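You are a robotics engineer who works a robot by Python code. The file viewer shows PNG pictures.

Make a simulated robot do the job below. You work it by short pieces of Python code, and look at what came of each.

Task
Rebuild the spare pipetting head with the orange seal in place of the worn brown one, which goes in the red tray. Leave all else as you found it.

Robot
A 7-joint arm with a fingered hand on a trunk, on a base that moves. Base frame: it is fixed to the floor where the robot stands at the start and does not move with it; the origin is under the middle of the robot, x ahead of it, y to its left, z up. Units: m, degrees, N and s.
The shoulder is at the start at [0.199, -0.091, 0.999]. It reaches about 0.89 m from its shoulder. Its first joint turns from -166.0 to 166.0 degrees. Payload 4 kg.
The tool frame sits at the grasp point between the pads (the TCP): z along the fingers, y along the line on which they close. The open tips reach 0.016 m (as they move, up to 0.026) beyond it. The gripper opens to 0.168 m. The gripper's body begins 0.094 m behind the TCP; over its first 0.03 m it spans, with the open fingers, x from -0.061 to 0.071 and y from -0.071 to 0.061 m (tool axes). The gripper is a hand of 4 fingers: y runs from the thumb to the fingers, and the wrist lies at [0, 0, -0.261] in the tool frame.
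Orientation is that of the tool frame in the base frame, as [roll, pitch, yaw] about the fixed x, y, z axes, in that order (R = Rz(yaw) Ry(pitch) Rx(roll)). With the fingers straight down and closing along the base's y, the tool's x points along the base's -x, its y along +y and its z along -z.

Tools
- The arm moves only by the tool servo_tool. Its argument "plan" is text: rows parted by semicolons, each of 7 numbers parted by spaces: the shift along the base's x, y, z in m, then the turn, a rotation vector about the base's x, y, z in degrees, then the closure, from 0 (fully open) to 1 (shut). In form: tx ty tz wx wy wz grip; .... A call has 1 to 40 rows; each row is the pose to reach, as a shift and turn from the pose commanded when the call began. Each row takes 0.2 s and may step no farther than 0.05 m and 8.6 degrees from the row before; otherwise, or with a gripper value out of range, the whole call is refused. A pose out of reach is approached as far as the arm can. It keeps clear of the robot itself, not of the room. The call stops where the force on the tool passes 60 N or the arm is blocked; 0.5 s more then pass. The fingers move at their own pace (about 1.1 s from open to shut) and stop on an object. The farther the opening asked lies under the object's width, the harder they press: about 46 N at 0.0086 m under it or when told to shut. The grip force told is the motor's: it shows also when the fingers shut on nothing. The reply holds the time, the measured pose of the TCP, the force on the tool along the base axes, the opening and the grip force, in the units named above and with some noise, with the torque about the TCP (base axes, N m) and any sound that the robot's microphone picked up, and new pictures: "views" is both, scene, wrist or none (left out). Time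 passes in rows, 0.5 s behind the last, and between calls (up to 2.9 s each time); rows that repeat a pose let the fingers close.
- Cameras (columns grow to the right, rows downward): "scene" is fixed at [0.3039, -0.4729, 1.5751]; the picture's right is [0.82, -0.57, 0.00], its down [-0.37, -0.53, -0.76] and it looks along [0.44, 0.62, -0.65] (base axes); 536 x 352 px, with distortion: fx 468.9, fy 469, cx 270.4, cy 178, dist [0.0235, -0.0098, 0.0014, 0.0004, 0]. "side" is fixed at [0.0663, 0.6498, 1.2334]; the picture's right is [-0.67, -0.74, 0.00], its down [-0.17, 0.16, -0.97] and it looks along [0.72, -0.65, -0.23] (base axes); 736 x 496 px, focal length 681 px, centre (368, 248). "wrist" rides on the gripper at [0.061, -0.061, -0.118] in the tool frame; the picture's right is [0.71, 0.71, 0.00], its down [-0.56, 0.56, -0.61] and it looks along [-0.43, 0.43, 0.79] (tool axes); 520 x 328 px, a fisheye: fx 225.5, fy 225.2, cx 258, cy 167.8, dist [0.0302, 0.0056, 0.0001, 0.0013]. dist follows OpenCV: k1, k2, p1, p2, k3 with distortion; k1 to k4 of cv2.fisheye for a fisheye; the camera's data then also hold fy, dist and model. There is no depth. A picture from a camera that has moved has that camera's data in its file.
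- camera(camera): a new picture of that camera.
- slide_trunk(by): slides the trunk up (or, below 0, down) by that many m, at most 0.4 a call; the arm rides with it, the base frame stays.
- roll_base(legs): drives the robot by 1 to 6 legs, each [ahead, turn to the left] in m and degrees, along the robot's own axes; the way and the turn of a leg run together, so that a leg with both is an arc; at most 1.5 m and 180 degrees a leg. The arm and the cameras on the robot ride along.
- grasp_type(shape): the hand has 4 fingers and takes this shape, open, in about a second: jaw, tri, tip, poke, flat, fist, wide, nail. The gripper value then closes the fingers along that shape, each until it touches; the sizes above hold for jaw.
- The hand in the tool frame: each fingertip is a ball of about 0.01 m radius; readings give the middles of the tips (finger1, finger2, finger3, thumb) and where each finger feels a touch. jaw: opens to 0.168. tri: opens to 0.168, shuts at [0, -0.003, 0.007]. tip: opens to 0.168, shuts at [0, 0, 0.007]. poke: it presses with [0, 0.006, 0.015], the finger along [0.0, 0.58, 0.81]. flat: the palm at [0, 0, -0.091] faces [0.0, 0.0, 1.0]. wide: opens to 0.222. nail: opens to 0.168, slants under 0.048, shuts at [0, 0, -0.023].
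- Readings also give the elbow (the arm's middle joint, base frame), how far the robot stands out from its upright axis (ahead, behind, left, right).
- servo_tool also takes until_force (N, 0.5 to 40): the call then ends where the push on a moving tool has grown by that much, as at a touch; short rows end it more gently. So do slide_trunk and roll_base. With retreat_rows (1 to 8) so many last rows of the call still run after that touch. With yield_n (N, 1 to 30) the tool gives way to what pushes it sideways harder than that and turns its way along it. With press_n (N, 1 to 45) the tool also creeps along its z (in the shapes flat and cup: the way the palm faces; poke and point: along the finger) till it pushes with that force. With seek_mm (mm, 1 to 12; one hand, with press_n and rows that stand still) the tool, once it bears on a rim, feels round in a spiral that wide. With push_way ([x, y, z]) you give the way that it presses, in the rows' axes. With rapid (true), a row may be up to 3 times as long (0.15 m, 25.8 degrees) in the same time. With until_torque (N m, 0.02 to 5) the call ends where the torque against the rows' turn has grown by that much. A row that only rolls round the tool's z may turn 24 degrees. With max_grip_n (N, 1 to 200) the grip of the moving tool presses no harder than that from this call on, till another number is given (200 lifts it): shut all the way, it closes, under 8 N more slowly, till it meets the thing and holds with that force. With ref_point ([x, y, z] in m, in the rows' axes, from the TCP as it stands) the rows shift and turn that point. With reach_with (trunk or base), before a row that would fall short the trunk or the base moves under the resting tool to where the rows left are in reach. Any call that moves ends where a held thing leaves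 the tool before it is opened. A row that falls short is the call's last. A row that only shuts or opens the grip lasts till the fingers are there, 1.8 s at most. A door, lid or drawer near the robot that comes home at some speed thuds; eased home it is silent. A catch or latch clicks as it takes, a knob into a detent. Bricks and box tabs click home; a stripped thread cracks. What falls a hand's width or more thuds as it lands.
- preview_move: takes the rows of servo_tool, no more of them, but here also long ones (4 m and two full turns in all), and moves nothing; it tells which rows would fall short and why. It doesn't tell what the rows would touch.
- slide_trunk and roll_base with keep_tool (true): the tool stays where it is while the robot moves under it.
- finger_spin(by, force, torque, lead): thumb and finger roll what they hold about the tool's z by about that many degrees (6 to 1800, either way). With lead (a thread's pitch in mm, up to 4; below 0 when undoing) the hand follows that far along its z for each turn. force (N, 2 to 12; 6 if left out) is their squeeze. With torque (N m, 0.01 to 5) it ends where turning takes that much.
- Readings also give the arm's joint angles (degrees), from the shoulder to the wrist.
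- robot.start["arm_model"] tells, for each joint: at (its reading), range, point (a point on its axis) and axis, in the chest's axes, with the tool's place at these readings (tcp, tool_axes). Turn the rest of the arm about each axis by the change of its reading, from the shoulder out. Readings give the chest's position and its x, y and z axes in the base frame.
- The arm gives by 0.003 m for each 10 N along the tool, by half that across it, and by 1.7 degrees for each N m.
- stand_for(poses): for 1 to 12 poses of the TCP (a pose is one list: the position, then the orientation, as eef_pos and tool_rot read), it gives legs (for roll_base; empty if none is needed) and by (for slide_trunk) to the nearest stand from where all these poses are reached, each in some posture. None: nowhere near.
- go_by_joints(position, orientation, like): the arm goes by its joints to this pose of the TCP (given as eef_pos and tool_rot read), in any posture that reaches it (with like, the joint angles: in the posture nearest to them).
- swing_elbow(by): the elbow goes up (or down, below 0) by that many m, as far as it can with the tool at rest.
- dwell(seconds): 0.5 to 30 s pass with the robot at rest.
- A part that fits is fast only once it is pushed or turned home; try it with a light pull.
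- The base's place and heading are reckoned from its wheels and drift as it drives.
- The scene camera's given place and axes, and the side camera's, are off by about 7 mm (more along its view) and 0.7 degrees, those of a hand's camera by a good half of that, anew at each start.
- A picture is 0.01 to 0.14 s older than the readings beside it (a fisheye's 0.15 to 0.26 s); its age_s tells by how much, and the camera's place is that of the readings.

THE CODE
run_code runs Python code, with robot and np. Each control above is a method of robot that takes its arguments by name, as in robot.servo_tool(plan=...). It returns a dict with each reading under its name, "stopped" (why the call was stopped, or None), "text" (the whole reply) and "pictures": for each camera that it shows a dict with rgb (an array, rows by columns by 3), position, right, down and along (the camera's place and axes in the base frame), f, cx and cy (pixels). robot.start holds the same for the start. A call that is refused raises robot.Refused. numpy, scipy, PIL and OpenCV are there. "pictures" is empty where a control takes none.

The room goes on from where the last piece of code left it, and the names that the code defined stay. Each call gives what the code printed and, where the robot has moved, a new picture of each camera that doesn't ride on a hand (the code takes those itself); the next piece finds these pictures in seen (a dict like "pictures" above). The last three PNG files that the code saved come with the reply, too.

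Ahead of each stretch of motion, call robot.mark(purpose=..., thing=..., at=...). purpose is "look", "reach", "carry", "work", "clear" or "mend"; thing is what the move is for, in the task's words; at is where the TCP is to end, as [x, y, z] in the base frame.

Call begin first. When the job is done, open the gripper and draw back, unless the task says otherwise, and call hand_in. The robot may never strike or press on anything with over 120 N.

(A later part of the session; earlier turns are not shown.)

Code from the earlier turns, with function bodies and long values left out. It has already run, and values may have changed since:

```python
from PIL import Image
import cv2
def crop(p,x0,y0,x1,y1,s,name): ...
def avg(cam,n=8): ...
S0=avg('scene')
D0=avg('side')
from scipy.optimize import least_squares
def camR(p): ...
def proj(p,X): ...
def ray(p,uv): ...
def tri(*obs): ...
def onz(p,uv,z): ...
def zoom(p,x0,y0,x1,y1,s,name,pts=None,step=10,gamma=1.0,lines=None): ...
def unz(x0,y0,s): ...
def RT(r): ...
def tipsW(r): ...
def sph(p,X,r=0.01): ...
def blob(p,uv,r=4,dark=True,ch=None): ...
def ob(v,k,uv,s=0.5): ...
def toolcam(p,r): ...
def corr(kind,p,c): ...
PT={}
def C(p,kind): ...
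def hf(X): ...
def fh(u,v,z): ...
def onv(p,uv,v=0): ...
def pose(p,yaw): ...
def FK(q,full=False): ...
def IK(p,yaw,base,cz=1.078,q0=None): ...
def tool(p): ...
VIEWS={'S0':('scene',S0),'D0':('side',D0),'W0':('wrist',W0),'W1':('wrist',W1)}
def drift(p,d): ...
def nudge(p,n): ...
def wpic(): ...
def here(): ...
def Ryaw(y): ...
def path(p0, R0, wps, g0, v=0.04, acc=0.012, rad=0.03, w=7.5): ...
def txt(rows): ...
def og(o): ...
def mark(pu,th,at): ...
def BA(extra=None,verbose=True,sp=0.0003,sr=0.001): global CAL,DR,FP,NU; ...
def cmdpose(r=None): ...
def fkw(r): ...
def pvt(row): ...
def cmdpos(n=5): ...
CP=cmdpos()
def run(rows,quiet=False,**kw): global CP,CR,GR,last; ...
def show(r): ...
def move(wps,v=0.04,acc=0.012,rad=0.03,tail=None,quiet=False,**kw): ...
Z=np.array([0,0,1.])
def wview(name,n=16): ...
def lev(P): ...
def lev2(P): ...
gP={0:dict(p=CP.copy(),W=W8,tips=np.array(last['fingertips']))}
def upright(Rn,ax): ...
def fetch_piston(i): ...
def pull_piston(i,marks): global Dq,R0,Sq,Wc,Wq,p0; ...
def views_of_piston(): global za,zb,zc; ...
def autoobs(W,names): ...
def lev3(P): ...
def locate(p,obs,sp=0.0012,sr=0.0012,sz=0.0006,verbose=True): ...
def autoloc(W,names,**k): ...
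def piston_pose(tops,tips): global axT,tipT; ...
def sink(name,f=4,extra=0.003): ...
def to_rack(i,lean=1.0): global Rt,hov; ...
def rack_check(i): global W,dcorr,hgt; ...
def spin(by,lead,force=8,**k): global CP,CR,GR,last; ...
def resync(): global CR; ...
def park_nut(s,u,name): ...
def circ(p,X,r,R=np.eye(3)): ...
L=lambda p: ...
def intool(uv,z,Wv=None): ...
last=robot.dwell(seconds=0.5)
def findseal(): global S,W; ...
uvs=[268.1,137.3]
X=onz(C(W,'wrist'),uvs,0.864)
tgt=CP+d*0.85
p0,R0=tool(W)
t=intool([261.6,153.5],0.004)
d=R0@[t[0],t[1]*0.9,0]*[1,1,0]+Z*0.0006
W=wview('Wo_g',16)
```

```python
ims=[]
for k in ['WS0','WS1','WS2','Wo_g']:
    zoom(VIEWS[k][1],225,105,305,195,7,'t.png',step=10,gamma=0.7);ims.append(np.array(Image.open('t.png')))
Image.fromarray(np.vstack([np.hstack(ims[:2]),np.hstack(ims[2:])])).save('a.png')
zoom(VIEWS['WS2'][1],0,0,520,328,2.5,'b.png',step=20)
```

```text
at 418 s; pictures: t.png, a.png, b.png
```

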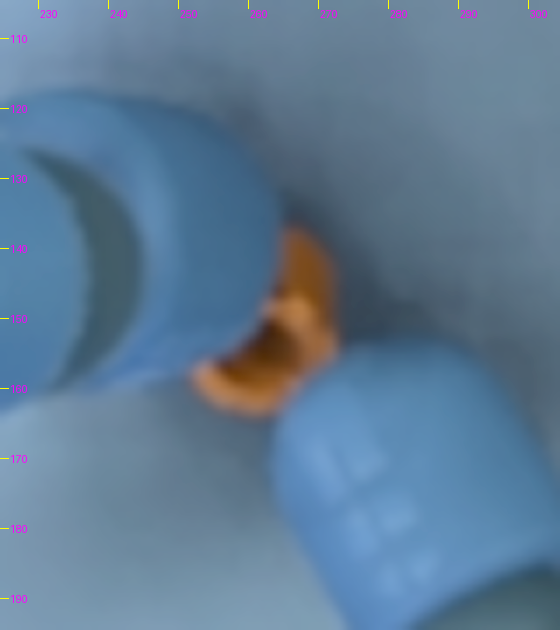

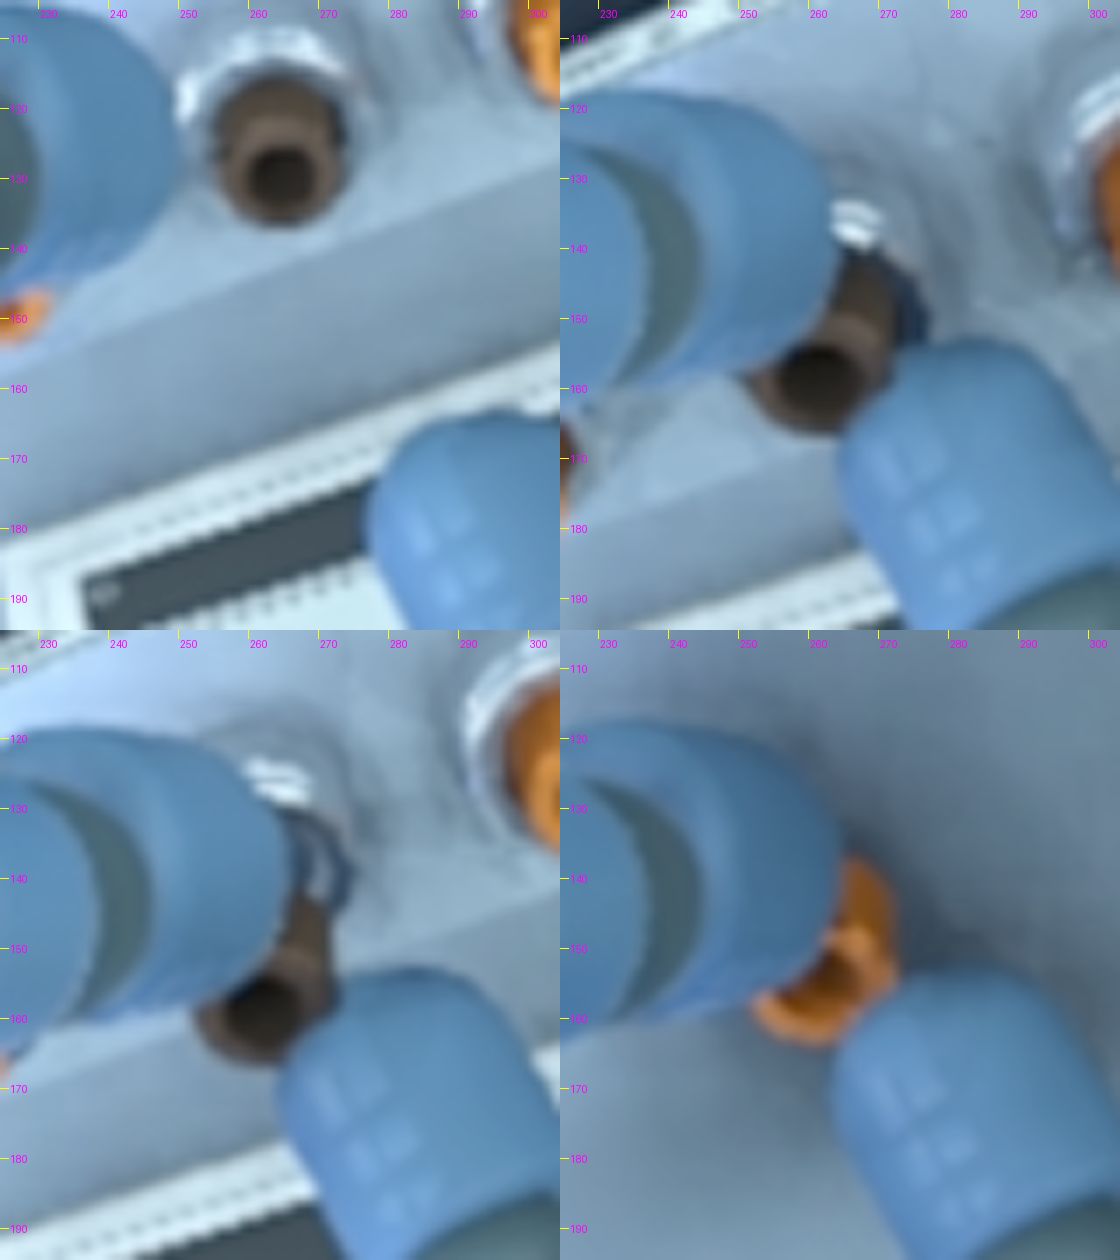

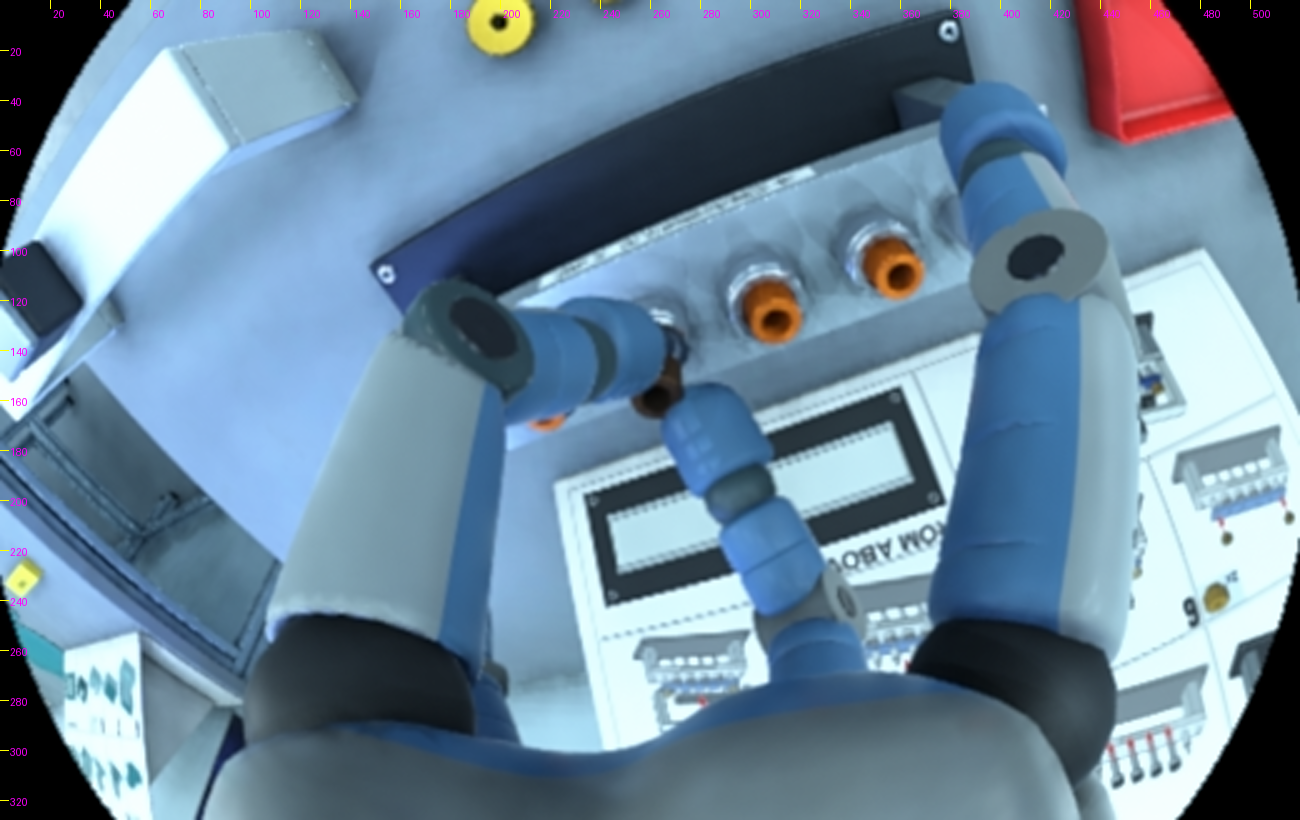

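```python
mark('carry','orange seal',fh(-0.018,0.0003,0.9665))
move([(CP+Z*0.022,)],v=0.006,until_force=8)
W=wview('Wo_l',16)
ims=[]
for k in ['Wo_g','Wo_l']:
    zoom(VIEWS[k][1],225,105,305,195,7,'t.png',step=10,gamma=0.7);ims.append(np.array(Image.open('t.png')))
Image.fromarray(np.hstack(ims)).save('a.png')
```

```text
CMD [ 0.842  -0.0715  0.8902] uvz [-0.1843  0.1199  0.8902] cam [ 0.8415 -0.0729  0.8907] | clock: 419.6 | eef_pos: [0.842, -0.0712, 0.89] | tool_rot: [179.6, 0.0, 121.4] | contact_force: [0.1, 0.7, 0.5] | ft_torque: [-0.03, 0.03, 0.0] | opening: 0.0076 | grasp_force: 5.3 | fingertips: [[0.1161, -0.0001, -0.0064], [-0.0003, 0.0078, 0.0044], [-0.1168, -0.0001, -0.0059], [-0.0005, -0.0106, 0.0051]] | joint angles: [35.8, -5.5, 47.3, 66.1, -0.8, 66.4, -54.8] | joints allow a turn about the tool's z of: [230.0, -120.0] | chest position: [0.1853, 0.2059, 1.0788] | stopped in row 4: the held thing left the tool; the commanded pose is now the measured one
at 420 s; pictures: scene, side, t.png, a.png
```

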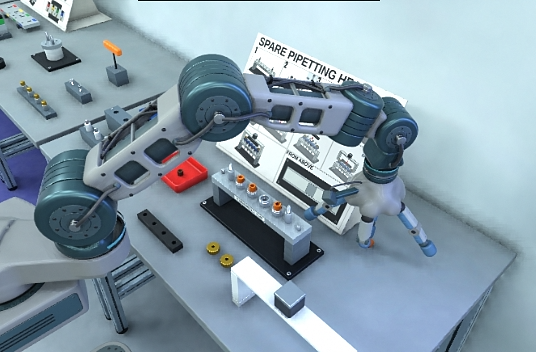

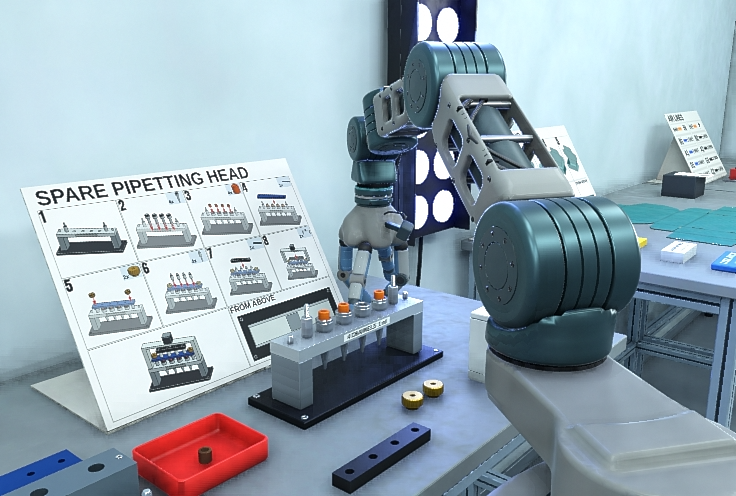

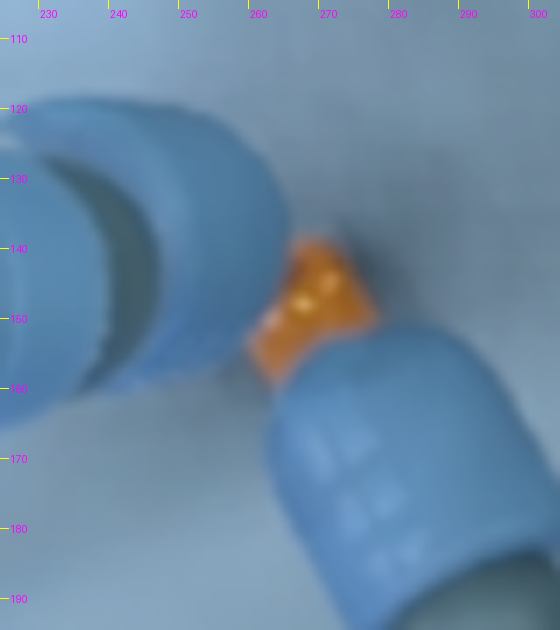

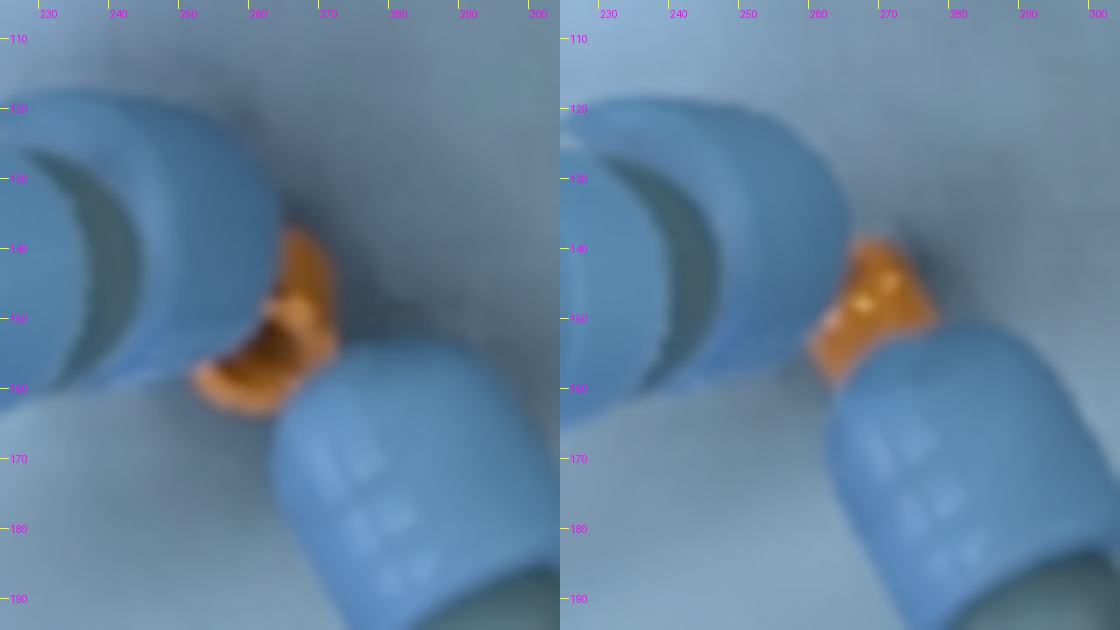

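```python
W=wview('Wo_l2',16);Sq=avg('scene',8)
zoom(W,0,0,520,328,2.5,'a.png',step=20)
zoom(W,235,115,305,185,14,'b.png',step=10,gamma=0.8)
zoom(Sq,345,215,395,265,18,'c.png',step=10)
print(robot.camera(camera='wrist')['text'])
```

```text
taken
at 420 s; pictures: a.png, b.png, c.png
```

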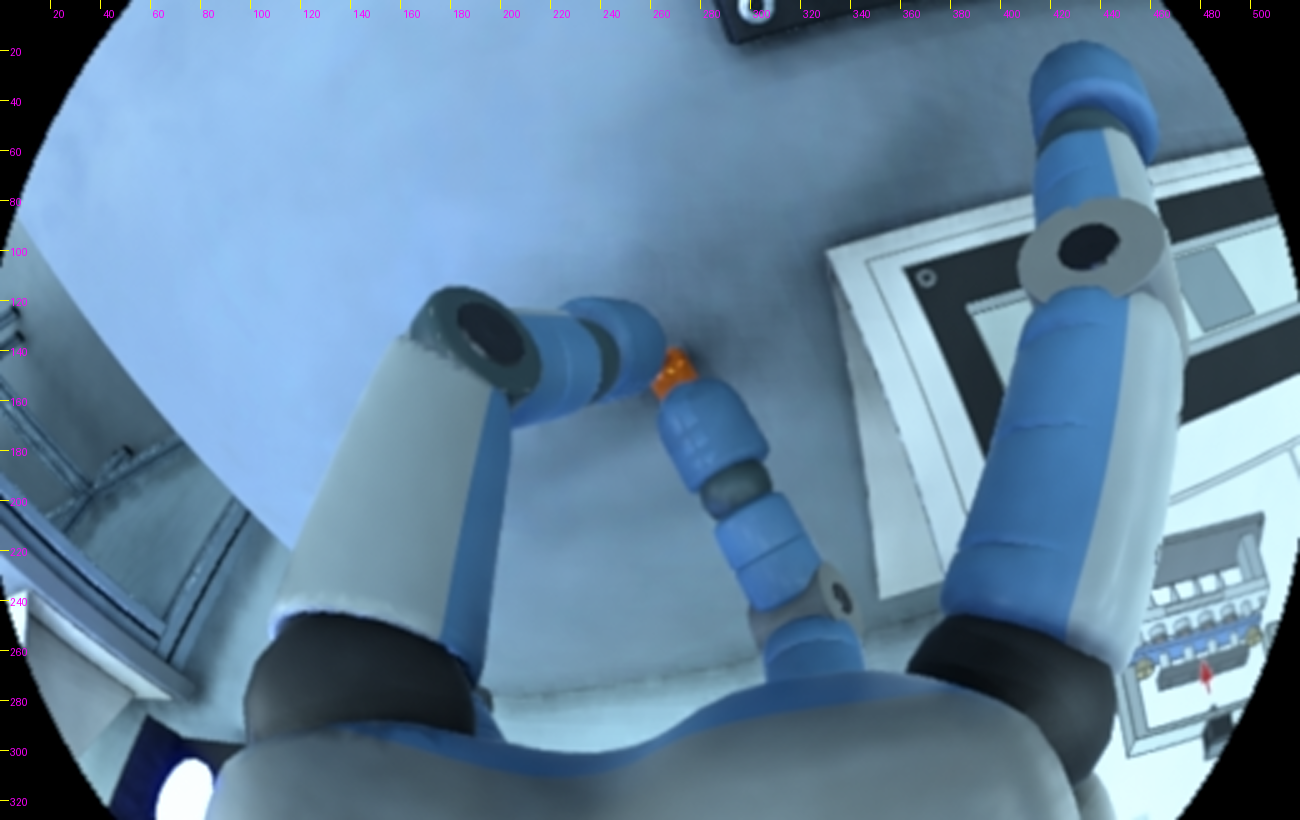

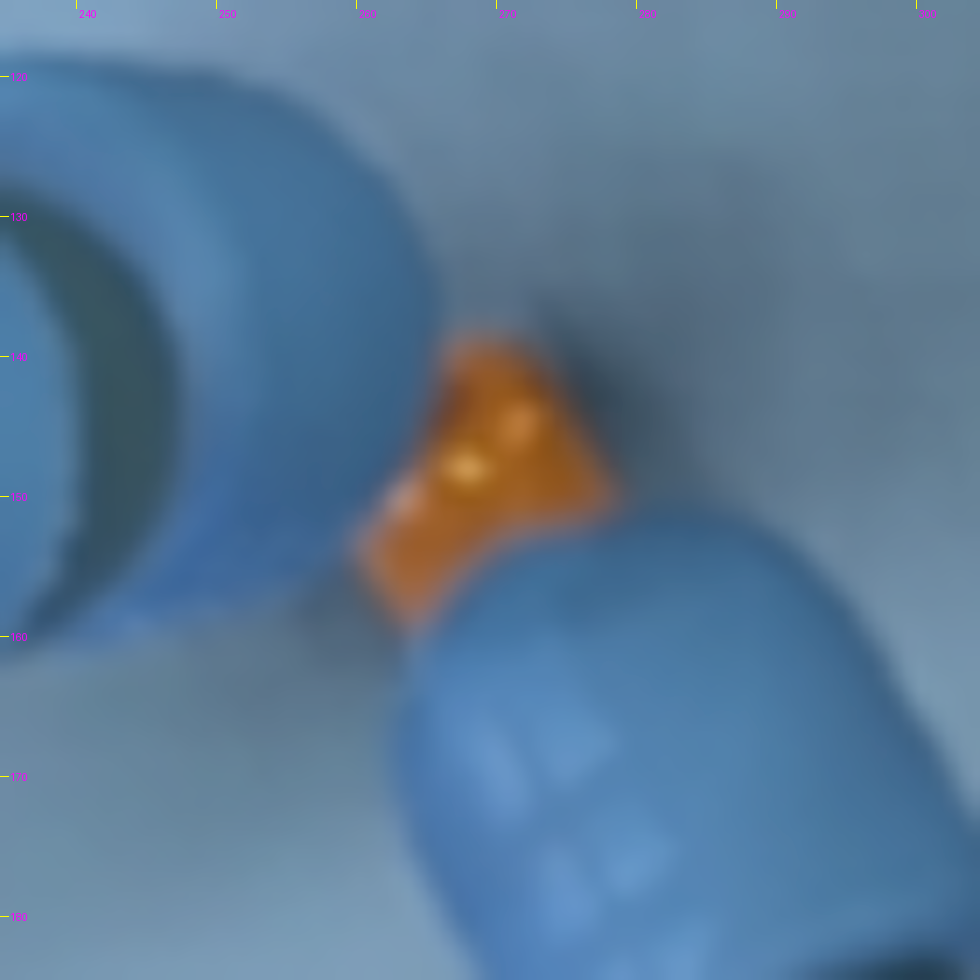

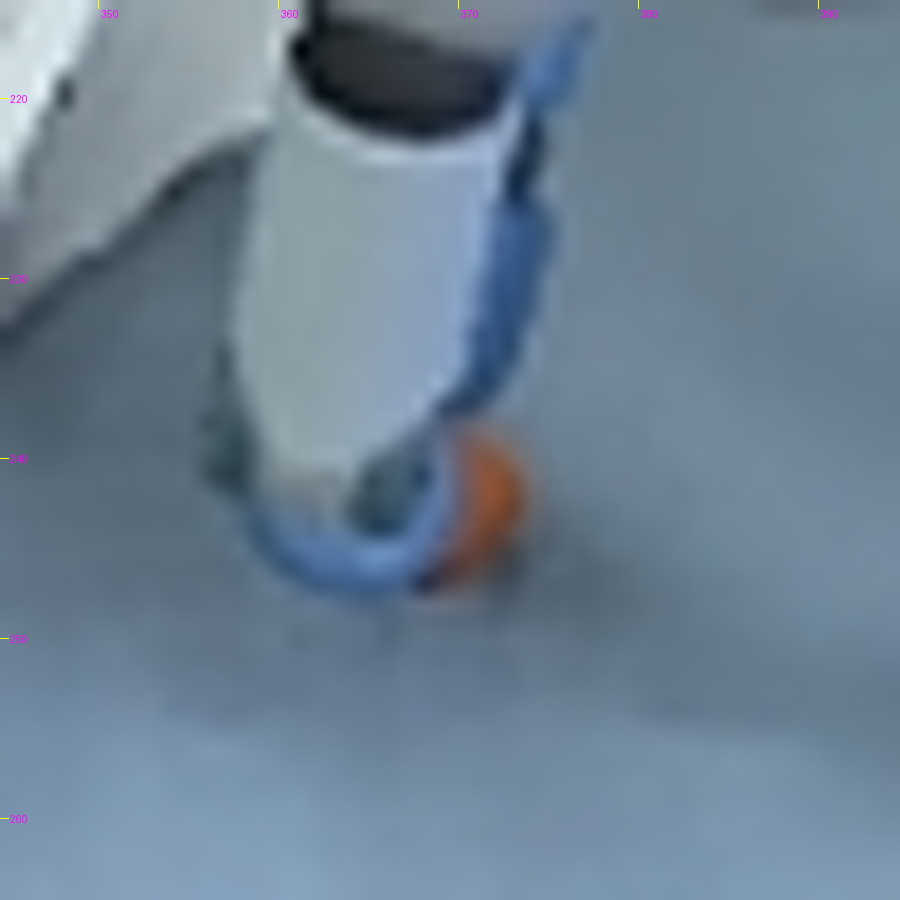

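```python
p0,R0=tool(W)
Xs=onz(C(W,'wrist'),[270.5,151.5],0.857);print(hf(Xs),R0.T@(Xs-p0))
d=R0@[-0.006,-0.010,0]*[1,1,0]
mark('mend','orange seal',CP+d)
run([[*(d*0.5),0,0,0,og(0.034)],[*d,0,0,0,og(0.034)],[*d,0,0,0,og(0.034)]],until_force=4)
W=wview('Wo_m1',16);Sq=avg('scene',8)
zoom(W,0,0,520,328,2.5,'a.png',step=20)
zoom(W,245,115,325,195,13,'b.png',step=10,gamma=0.8)
zoom(Sq,345,215,395,265,18,'c.png',step=10)
```

```text
[-0.1849  0.1372  0.857 ] [-0.00743758  0.0157351   0.03334238]
CMD [ 0.8366 -0.0818  0.8902] uvz [-0.1938  0.1133  0.8902] cam [ 0.8352 -0.0835  0.8899] | clock: 420.5 | eef_pos: [0.835, -0.0812, 0.8901] | tool_rot: [179.6, 0.0, 121.4] | contact_force: [0.5, -0.1, -0.9] | ft_torque: [0.0, 0.0, 0.03] | opening: 0.0316 | grasp_force: 0.1 | fingertips: [[0.1236, 0.0001, -0.0128], [0.0, 0.026, 0.0081], [-0.1238, 0.0009, -0.0124], [0.0003, -0.0265, 0.0071]] | joint angles: [36.6, -5.2, 47.0, 66.6, -0.9, 66.3, -55.9] | joints allow a turn about the tool's z of: [230.0, -120.0] | chest position: [0.1853, 0.2059, 1.0788]
at 421 s; pictures: scene, side, a.png, b.png, c.png
```

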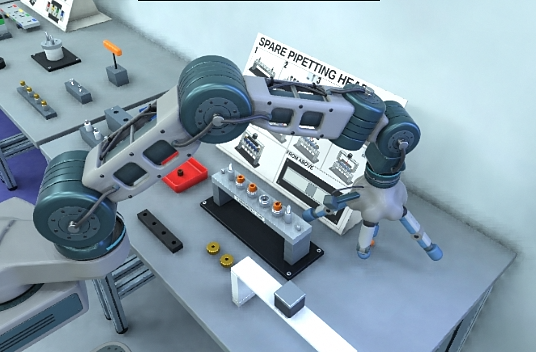

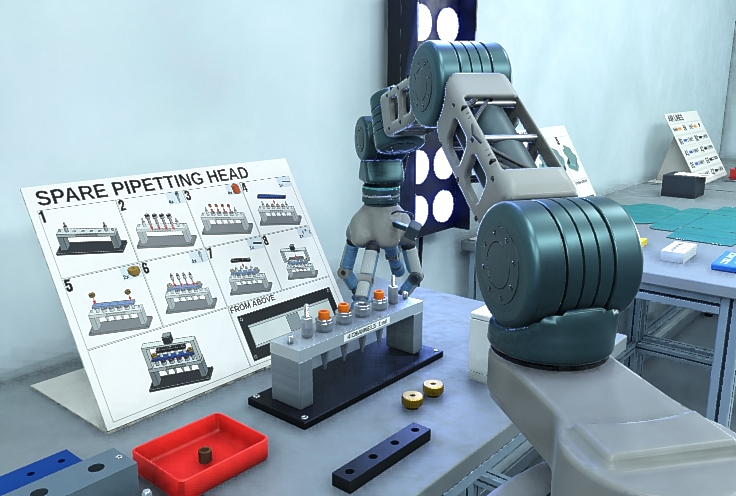

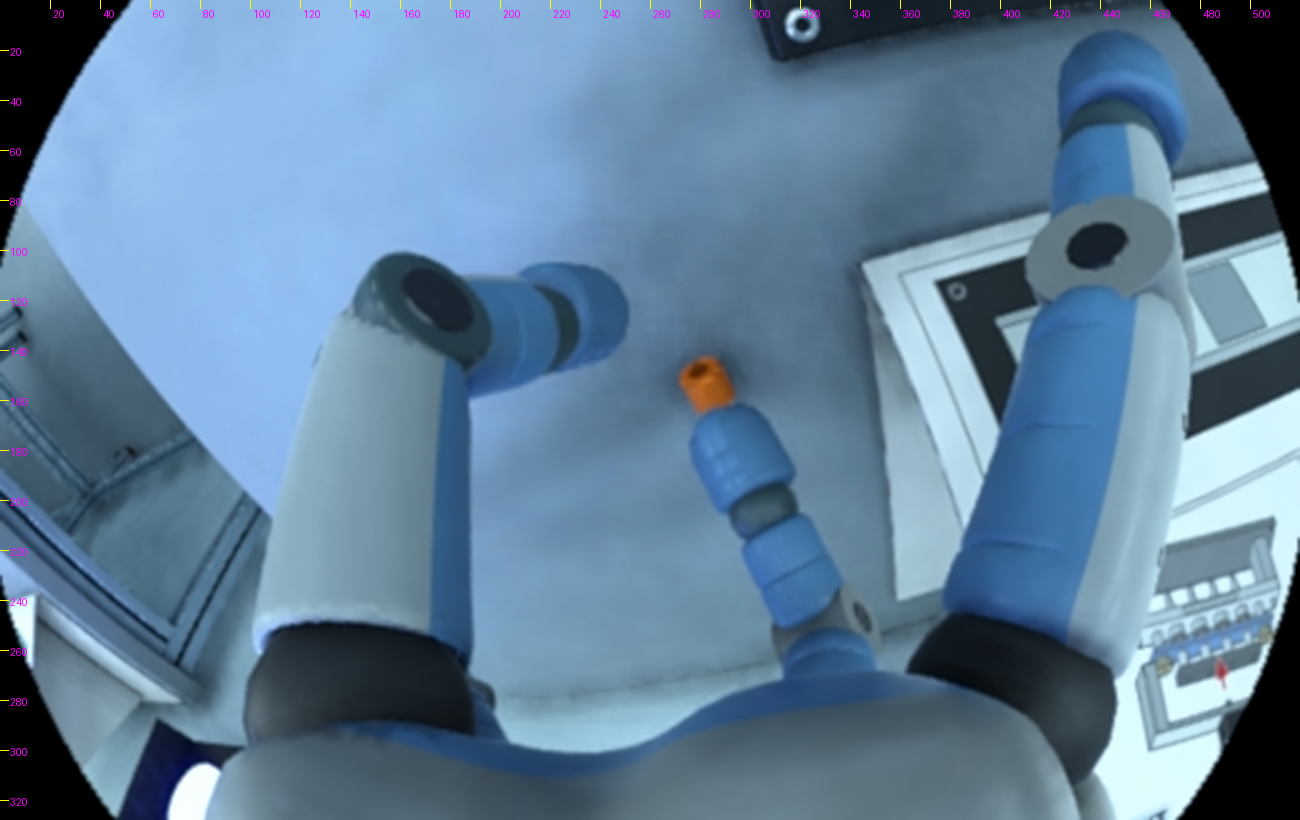

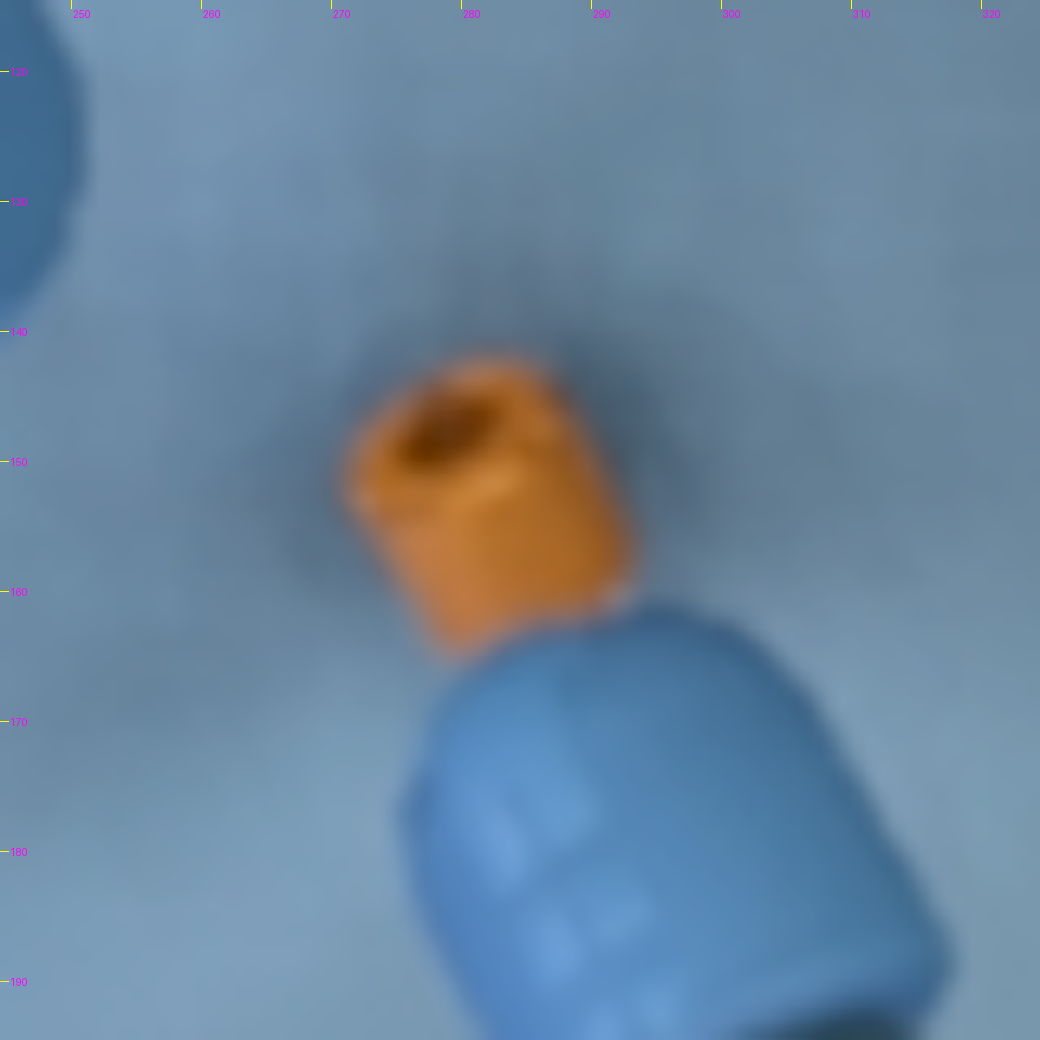

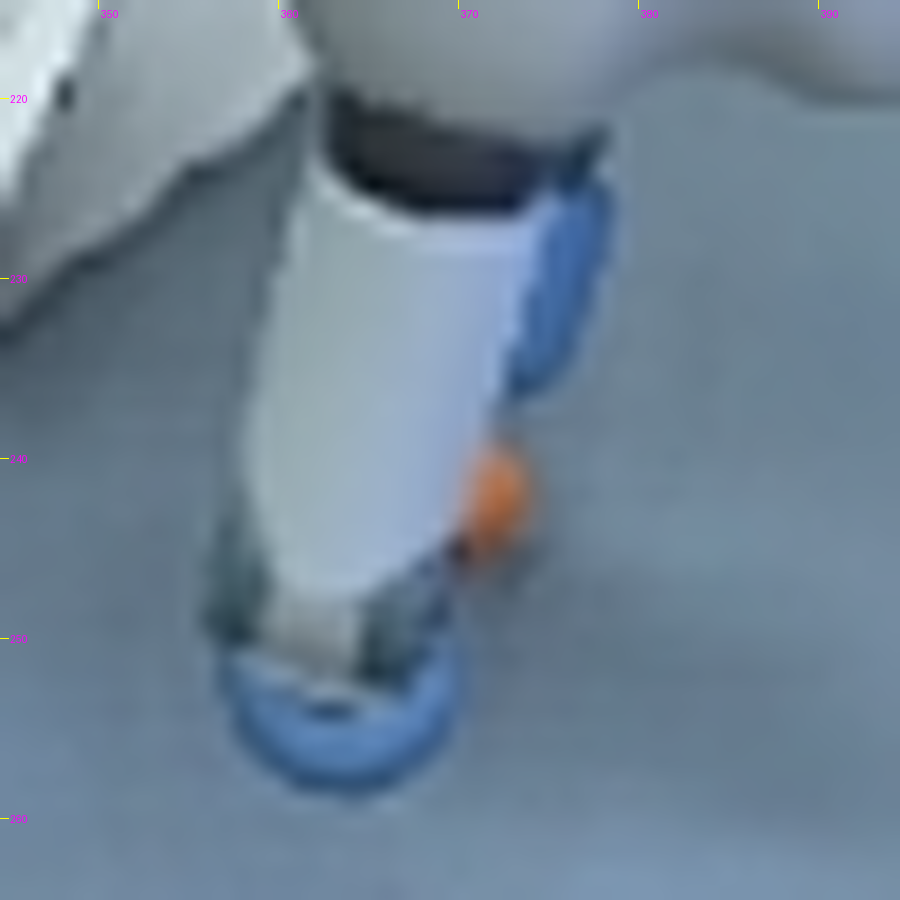

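```python
from scipy.optimize import minimize
def orange(W): 
    im=W['rgb'].astype(float);return im[:,:,0]-im[:,:,2]
def cylpts(c,ax,R,L,n=48):
    ax=np.array(ax,float);a=np.cross(ax,[0.3,0.1,1.]);a/=np.linalg.norm(a);b=np.cross(ax,a);t=np.linspace(0,2*np.pi,n)
    ring=R*(np.outer(np.cos(t),a)+np.outer(np.sin(t),b));return c+ring-ax*L/2,c+ring+ax*L/2
def outline(W,c0,rmax=18,n=48):
    from scipy.ndimage import map_coordinates
    o=orange(W);out=[]
    for a in np.linspace(0,2*np.pi,n,endpoint=False):
        r=np.arange(0,rmax,0.1);v=map_coordinates(o,[c0[1]+r*np.sin(a),c0[0]+r*np.cos(a)],order=1)
        k=np.where(v>0)[0]
        if len(k)==0: continue
        k=k[-1];hi=v[max(0,k-25):k+1].max();lo=np.median(v[k+20:k+40]) if k+40<len(v) else v[-1]
        th=(hi+lo)/2;j=np.where(v[:k+20]>th)[0][-1]
        out.append([c0[0]+r[j]*np.cos(a),c0[1]+r[j]*np.sin(a)])
    return np.array(out)
def hulldist(P,q):
    h=cv2.convexHull(P.astype(np.float32)).astype(np.float32)
    return np.array([cv2.pointPolygonTest(h,(float(a),float(b)),True) for a,b in q])
q=outline(W,(282,154),20);q=q[~((q[:,1]>159.5)&(q[:,0]>279.5)&(q[:,0]<292.5))]
Wc=C(W,'wrist');p0,R0=tool(W)
def model(x):
    ax=np.array([np.cos(x[2]),np.sin(x[2]),0]);c=np.array([x[0],x[1],0.850+x[3]]);return c,ax,cylpts(c,ax,x[3],x[4])
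def res(x):
    c,ax,(A,B)=model(x);return np.concatenate([hulldist(proj(Wc,np.vstack([A,B])),q),(proj(Wc,c-ax*x[4]/2)[0]-[278.9,147.6])*2,[(x[4]-0.014)/0.0005]])
c=onz(Wc,[282,154],0.857)
s=least_squares(res,[c[0],c[1],np.radians(45),0.0068,0.014],x_scale=[.001,.001,.1,.001,.001],diff_step=None,jac=lambda x:np.array([(res(x+e)-res(x-e))/(2*e.sum()) for e in np.diag([1e-4,1e-4,1e-2,1e-4,1e-4])]).T)
cS,axS,(A,B)=model(s.x);print(s.x,np.degrees(s.x[2]),np.abs(s.fun).max(),hf(cS),'tool',R0.T@(cS-p0),R0.T@axS)
zoom(W,255,125,315,185,16,'a.png',pts=q,lines=[proj(Wc,A),proj(Wc,B)])
print([ (i,np.round(gP[i]['tips'][[1,3]],4).tolist()) for i in gP if 'tips' in gP[i]])
for k in ['plFL','plFR','plBL','plBR','screwFR']: 
    if k in PT: print(k,hf(PT[k]))
print({k:hf(v).tolist() for k,v in PT.items() if k.startswith('d')})
```

```text
[ 0.85800228 -0.07139684  0.24625364  0.00687757  0.01384126] 14.109294137965819 1.0858757955784721 [-0.1863  0.1358  0.8569] tool [-0.0024743   0.02454529  0.03331823] [-0.29692398  0.95488834  0.00493955]
[(0, [[-0.0001, 0.0151, 0.0056], [0.0003, -0.0119, 0.0056]]), (1, [[0.0, 0.0144, 0.0065], [-0.0001, -0.0123, 0.006]]), (2, [[-0.0002, 0.0142, 0.0051], [0.0, -0.0139, 0.0047]]), (3, [[0.0002, 0.0133, 0.0047], [0.0, -0.0141, 0.0056]])]
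plFL [ 0.0975 -0.0184  0.9686]
plFR [-0.0963 -0.0182  0.9686]
plBL [0.0978 0.0184 0.9686]
plBR [-0.0973  0.018   0.9686]
screwFR [-0.1315 -0.0422  0.862 ]
{'deckFLtop': [0.122, -0.0243, 0.9354], 'deckFRtop': [-0.121, -0.0248, 0.9354], 'deckBRtop': [-0.1219, 0.0251, 0.9354]}
at 421 s; pictures: a.png
```

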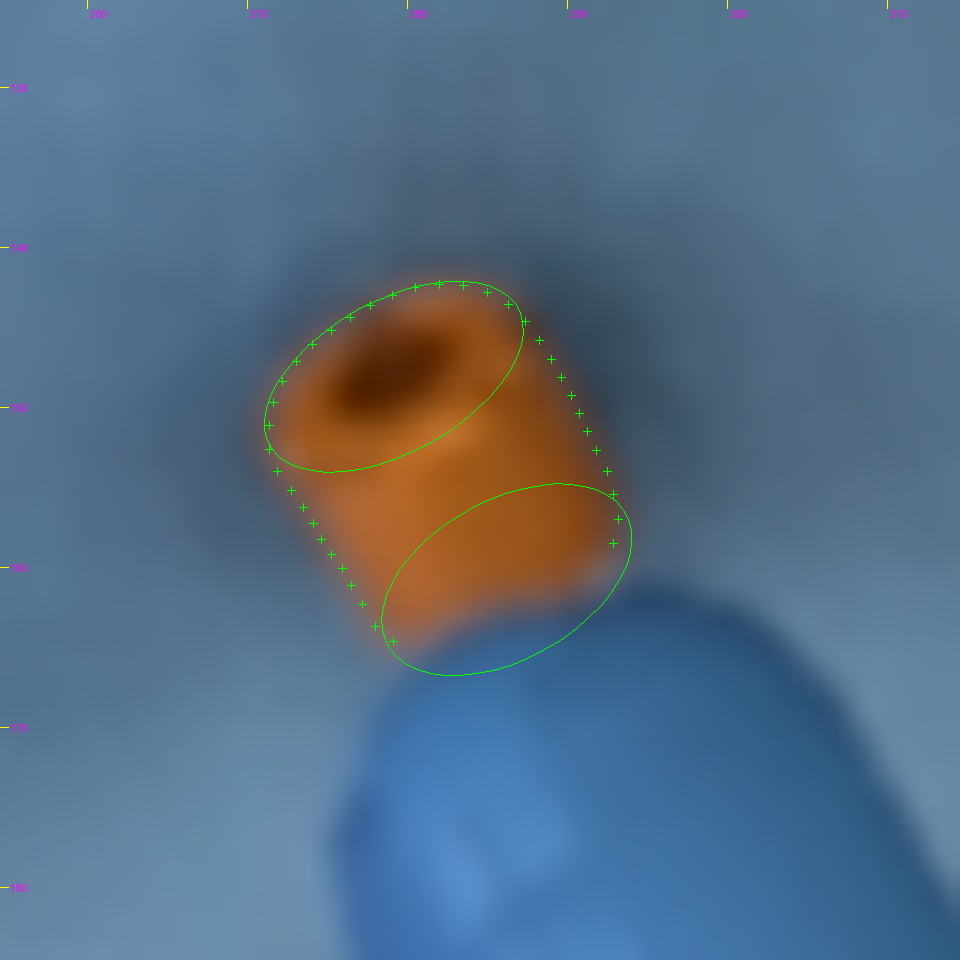

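```python
YR=104.1;Rr_=Ryaw(YR)
fT=np.array([0.0002,0.0268,0.0182])
cont=cS-axS*0.0035
tgt=cont-Rr_@fT+ (CP-p0)*[1,1,0];tgt[2]=0.8638+0.003+0.0182
print(hf(tgt),hf(CP),hf(p0))
mark('mend','orange seal',tgt)
move([(tgt,YR)],v=0.004,until_force=3)
W=wview('Wo_m2',16)
def fitseal(W,holeuv,c0,x0,mask=None,th=0.0):
    global q,Wc,p0,R0
    Wc=C(W,'wrist');p0,R0=tool(W)
    X=onz(Wc,holeuv,0.8569);return X
zoom(W,0,0,520,328,2.5,'b.png',step=20)
Wc=C(W,'wrist');p0,R0=tool(W)
zoom(W,255,125,315,185,16,'a.png',lines=[proj(Wc,A),proj(Wc,B)])
```

```text
[-0.1898  0.1068  0.885 ] [-0.1938  0.1133  0.8902] [-0.1941  0.1122  0.8901]
CMD [ 0.8297 -0.0786  0.885 ] uvz [-0.1898  0.1068  0.885 ] cam [ 0.8295 -0.0795  0.8856] | clock: 421.6 | eef_pos: [0.8303, -0.078, 0.8855] | tool_rot: [179.6, 0.1, 103.9] | contact_force: [-1.3, -0.5, -0.6] | ft_torque: [-0.02, -0.01, 0.03] | opening: 0.0325 | grasp_force: 0.0 | fingertips: [[0.1236, 0.0001, -0.0128], [0.0, 0.026, 0.0081], [-0.1243, 0.0004, -0.0128], [0.0003, -0.0265, 0.0071]] | joint angles: [34.6, -2.7, 45.4, 70.4, -0.6, 64.0, -39.2] | joints allow a turn about the tool's z of: [220.0, -140.0] | chest position: [0.1854, 0.2059, 1.0788]
at 422 s; pictures: scene, side, b.png, a.png
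```

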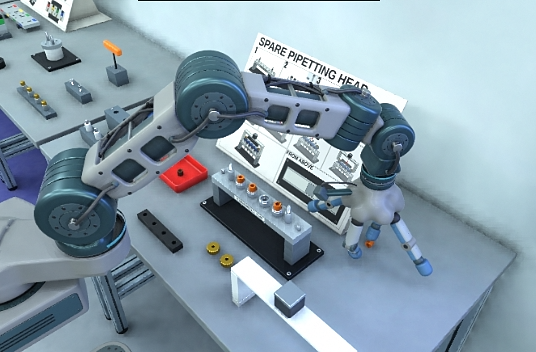

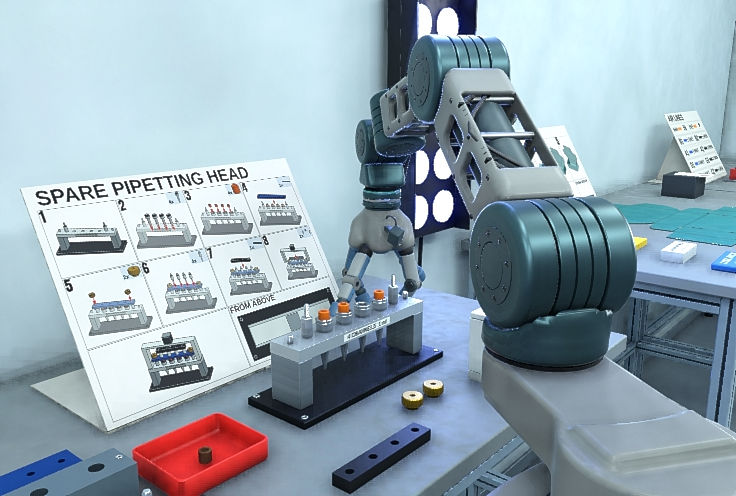

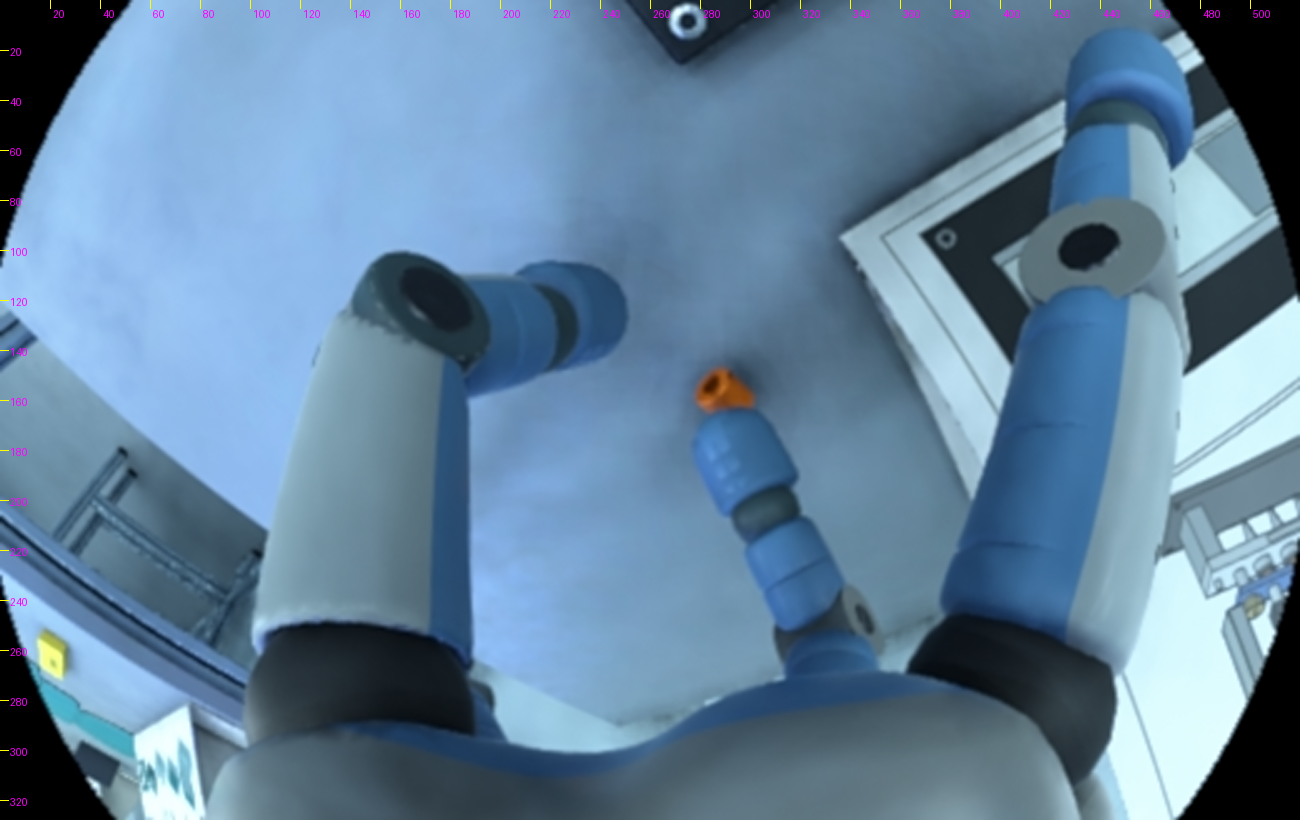

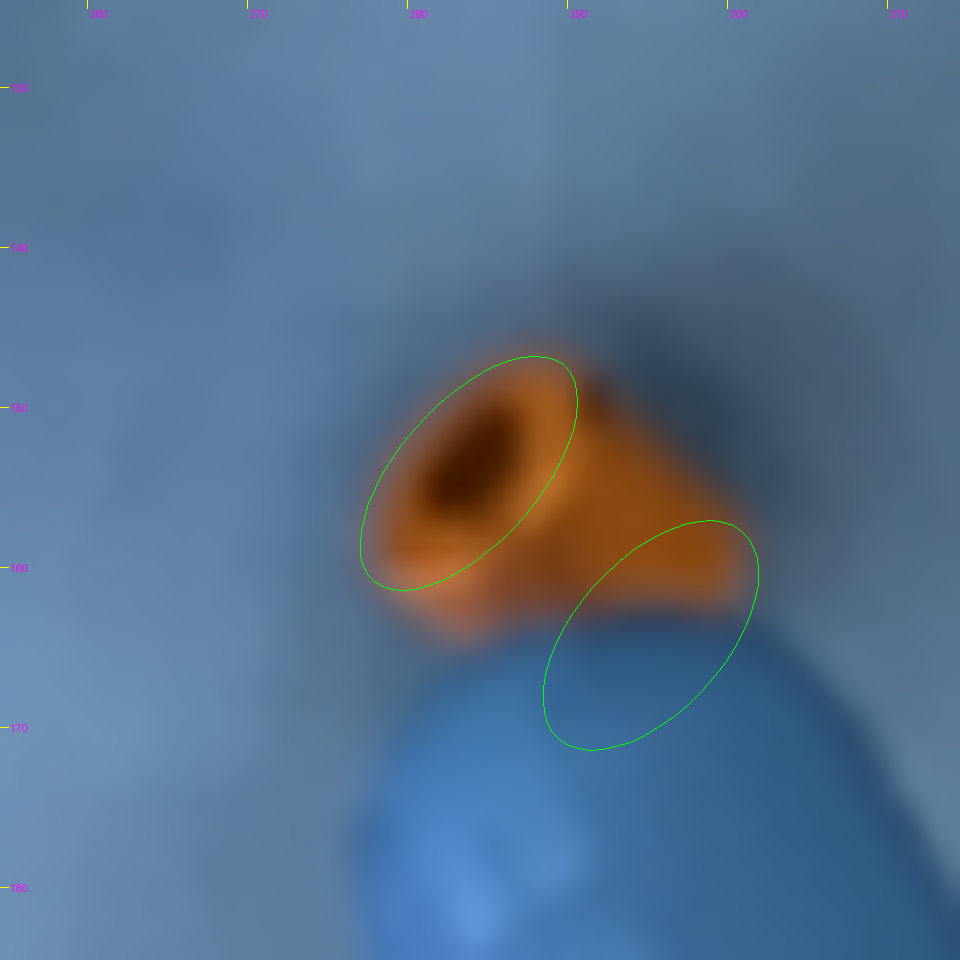

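```python
X=onz(Wc,[284.2,153.9],0.8569);print('end face centre in tool',R0.T@(X-p0),'model',R0.T@(cS-axS*0.007-p0),R0.T@axS,p0)
def sph(c,r):
    v=c-Wc['position'];v/=np.linalg.norm(v);a=np.cross(v,[0,0,1.]);a/=np.linalg.norm(a);b=np.cross(v,a);t=np.linspace(0,2*np.pi,50)
    return proj(Wc,c+r*(np.outer(np.cos(t),a)+np.outer(np.sin(t),b)))
tp=np.array(last['fingertips'])
zoom(W,195,90,335,230,7,'a.png',lines=[sph(p0+R0@tp[1],0.0105),sph(p0+R0@tp[3],0.0105)],gamma=0.8)
Sq=avg('scene',8);Dq=avg('side',8);Sc=C(S0,'scene');Dc=C(D0,'side')
zoom(Sq,335,205,395,265,16,'b.png',pts=proj(Sc,[p0+R0@tp[1],p0+R0@tp[3],cS]))
```

```text
end face centre in tool [0.00055642 0.02220281 0.02855865] model [0.00020596 0.02196387 0.02857941] [0.0026042  0.9999865  0.00449691] [ 0.82983514 -0.07867917  0.88535764]
at 422 s; pictures: a.png, b.png
```

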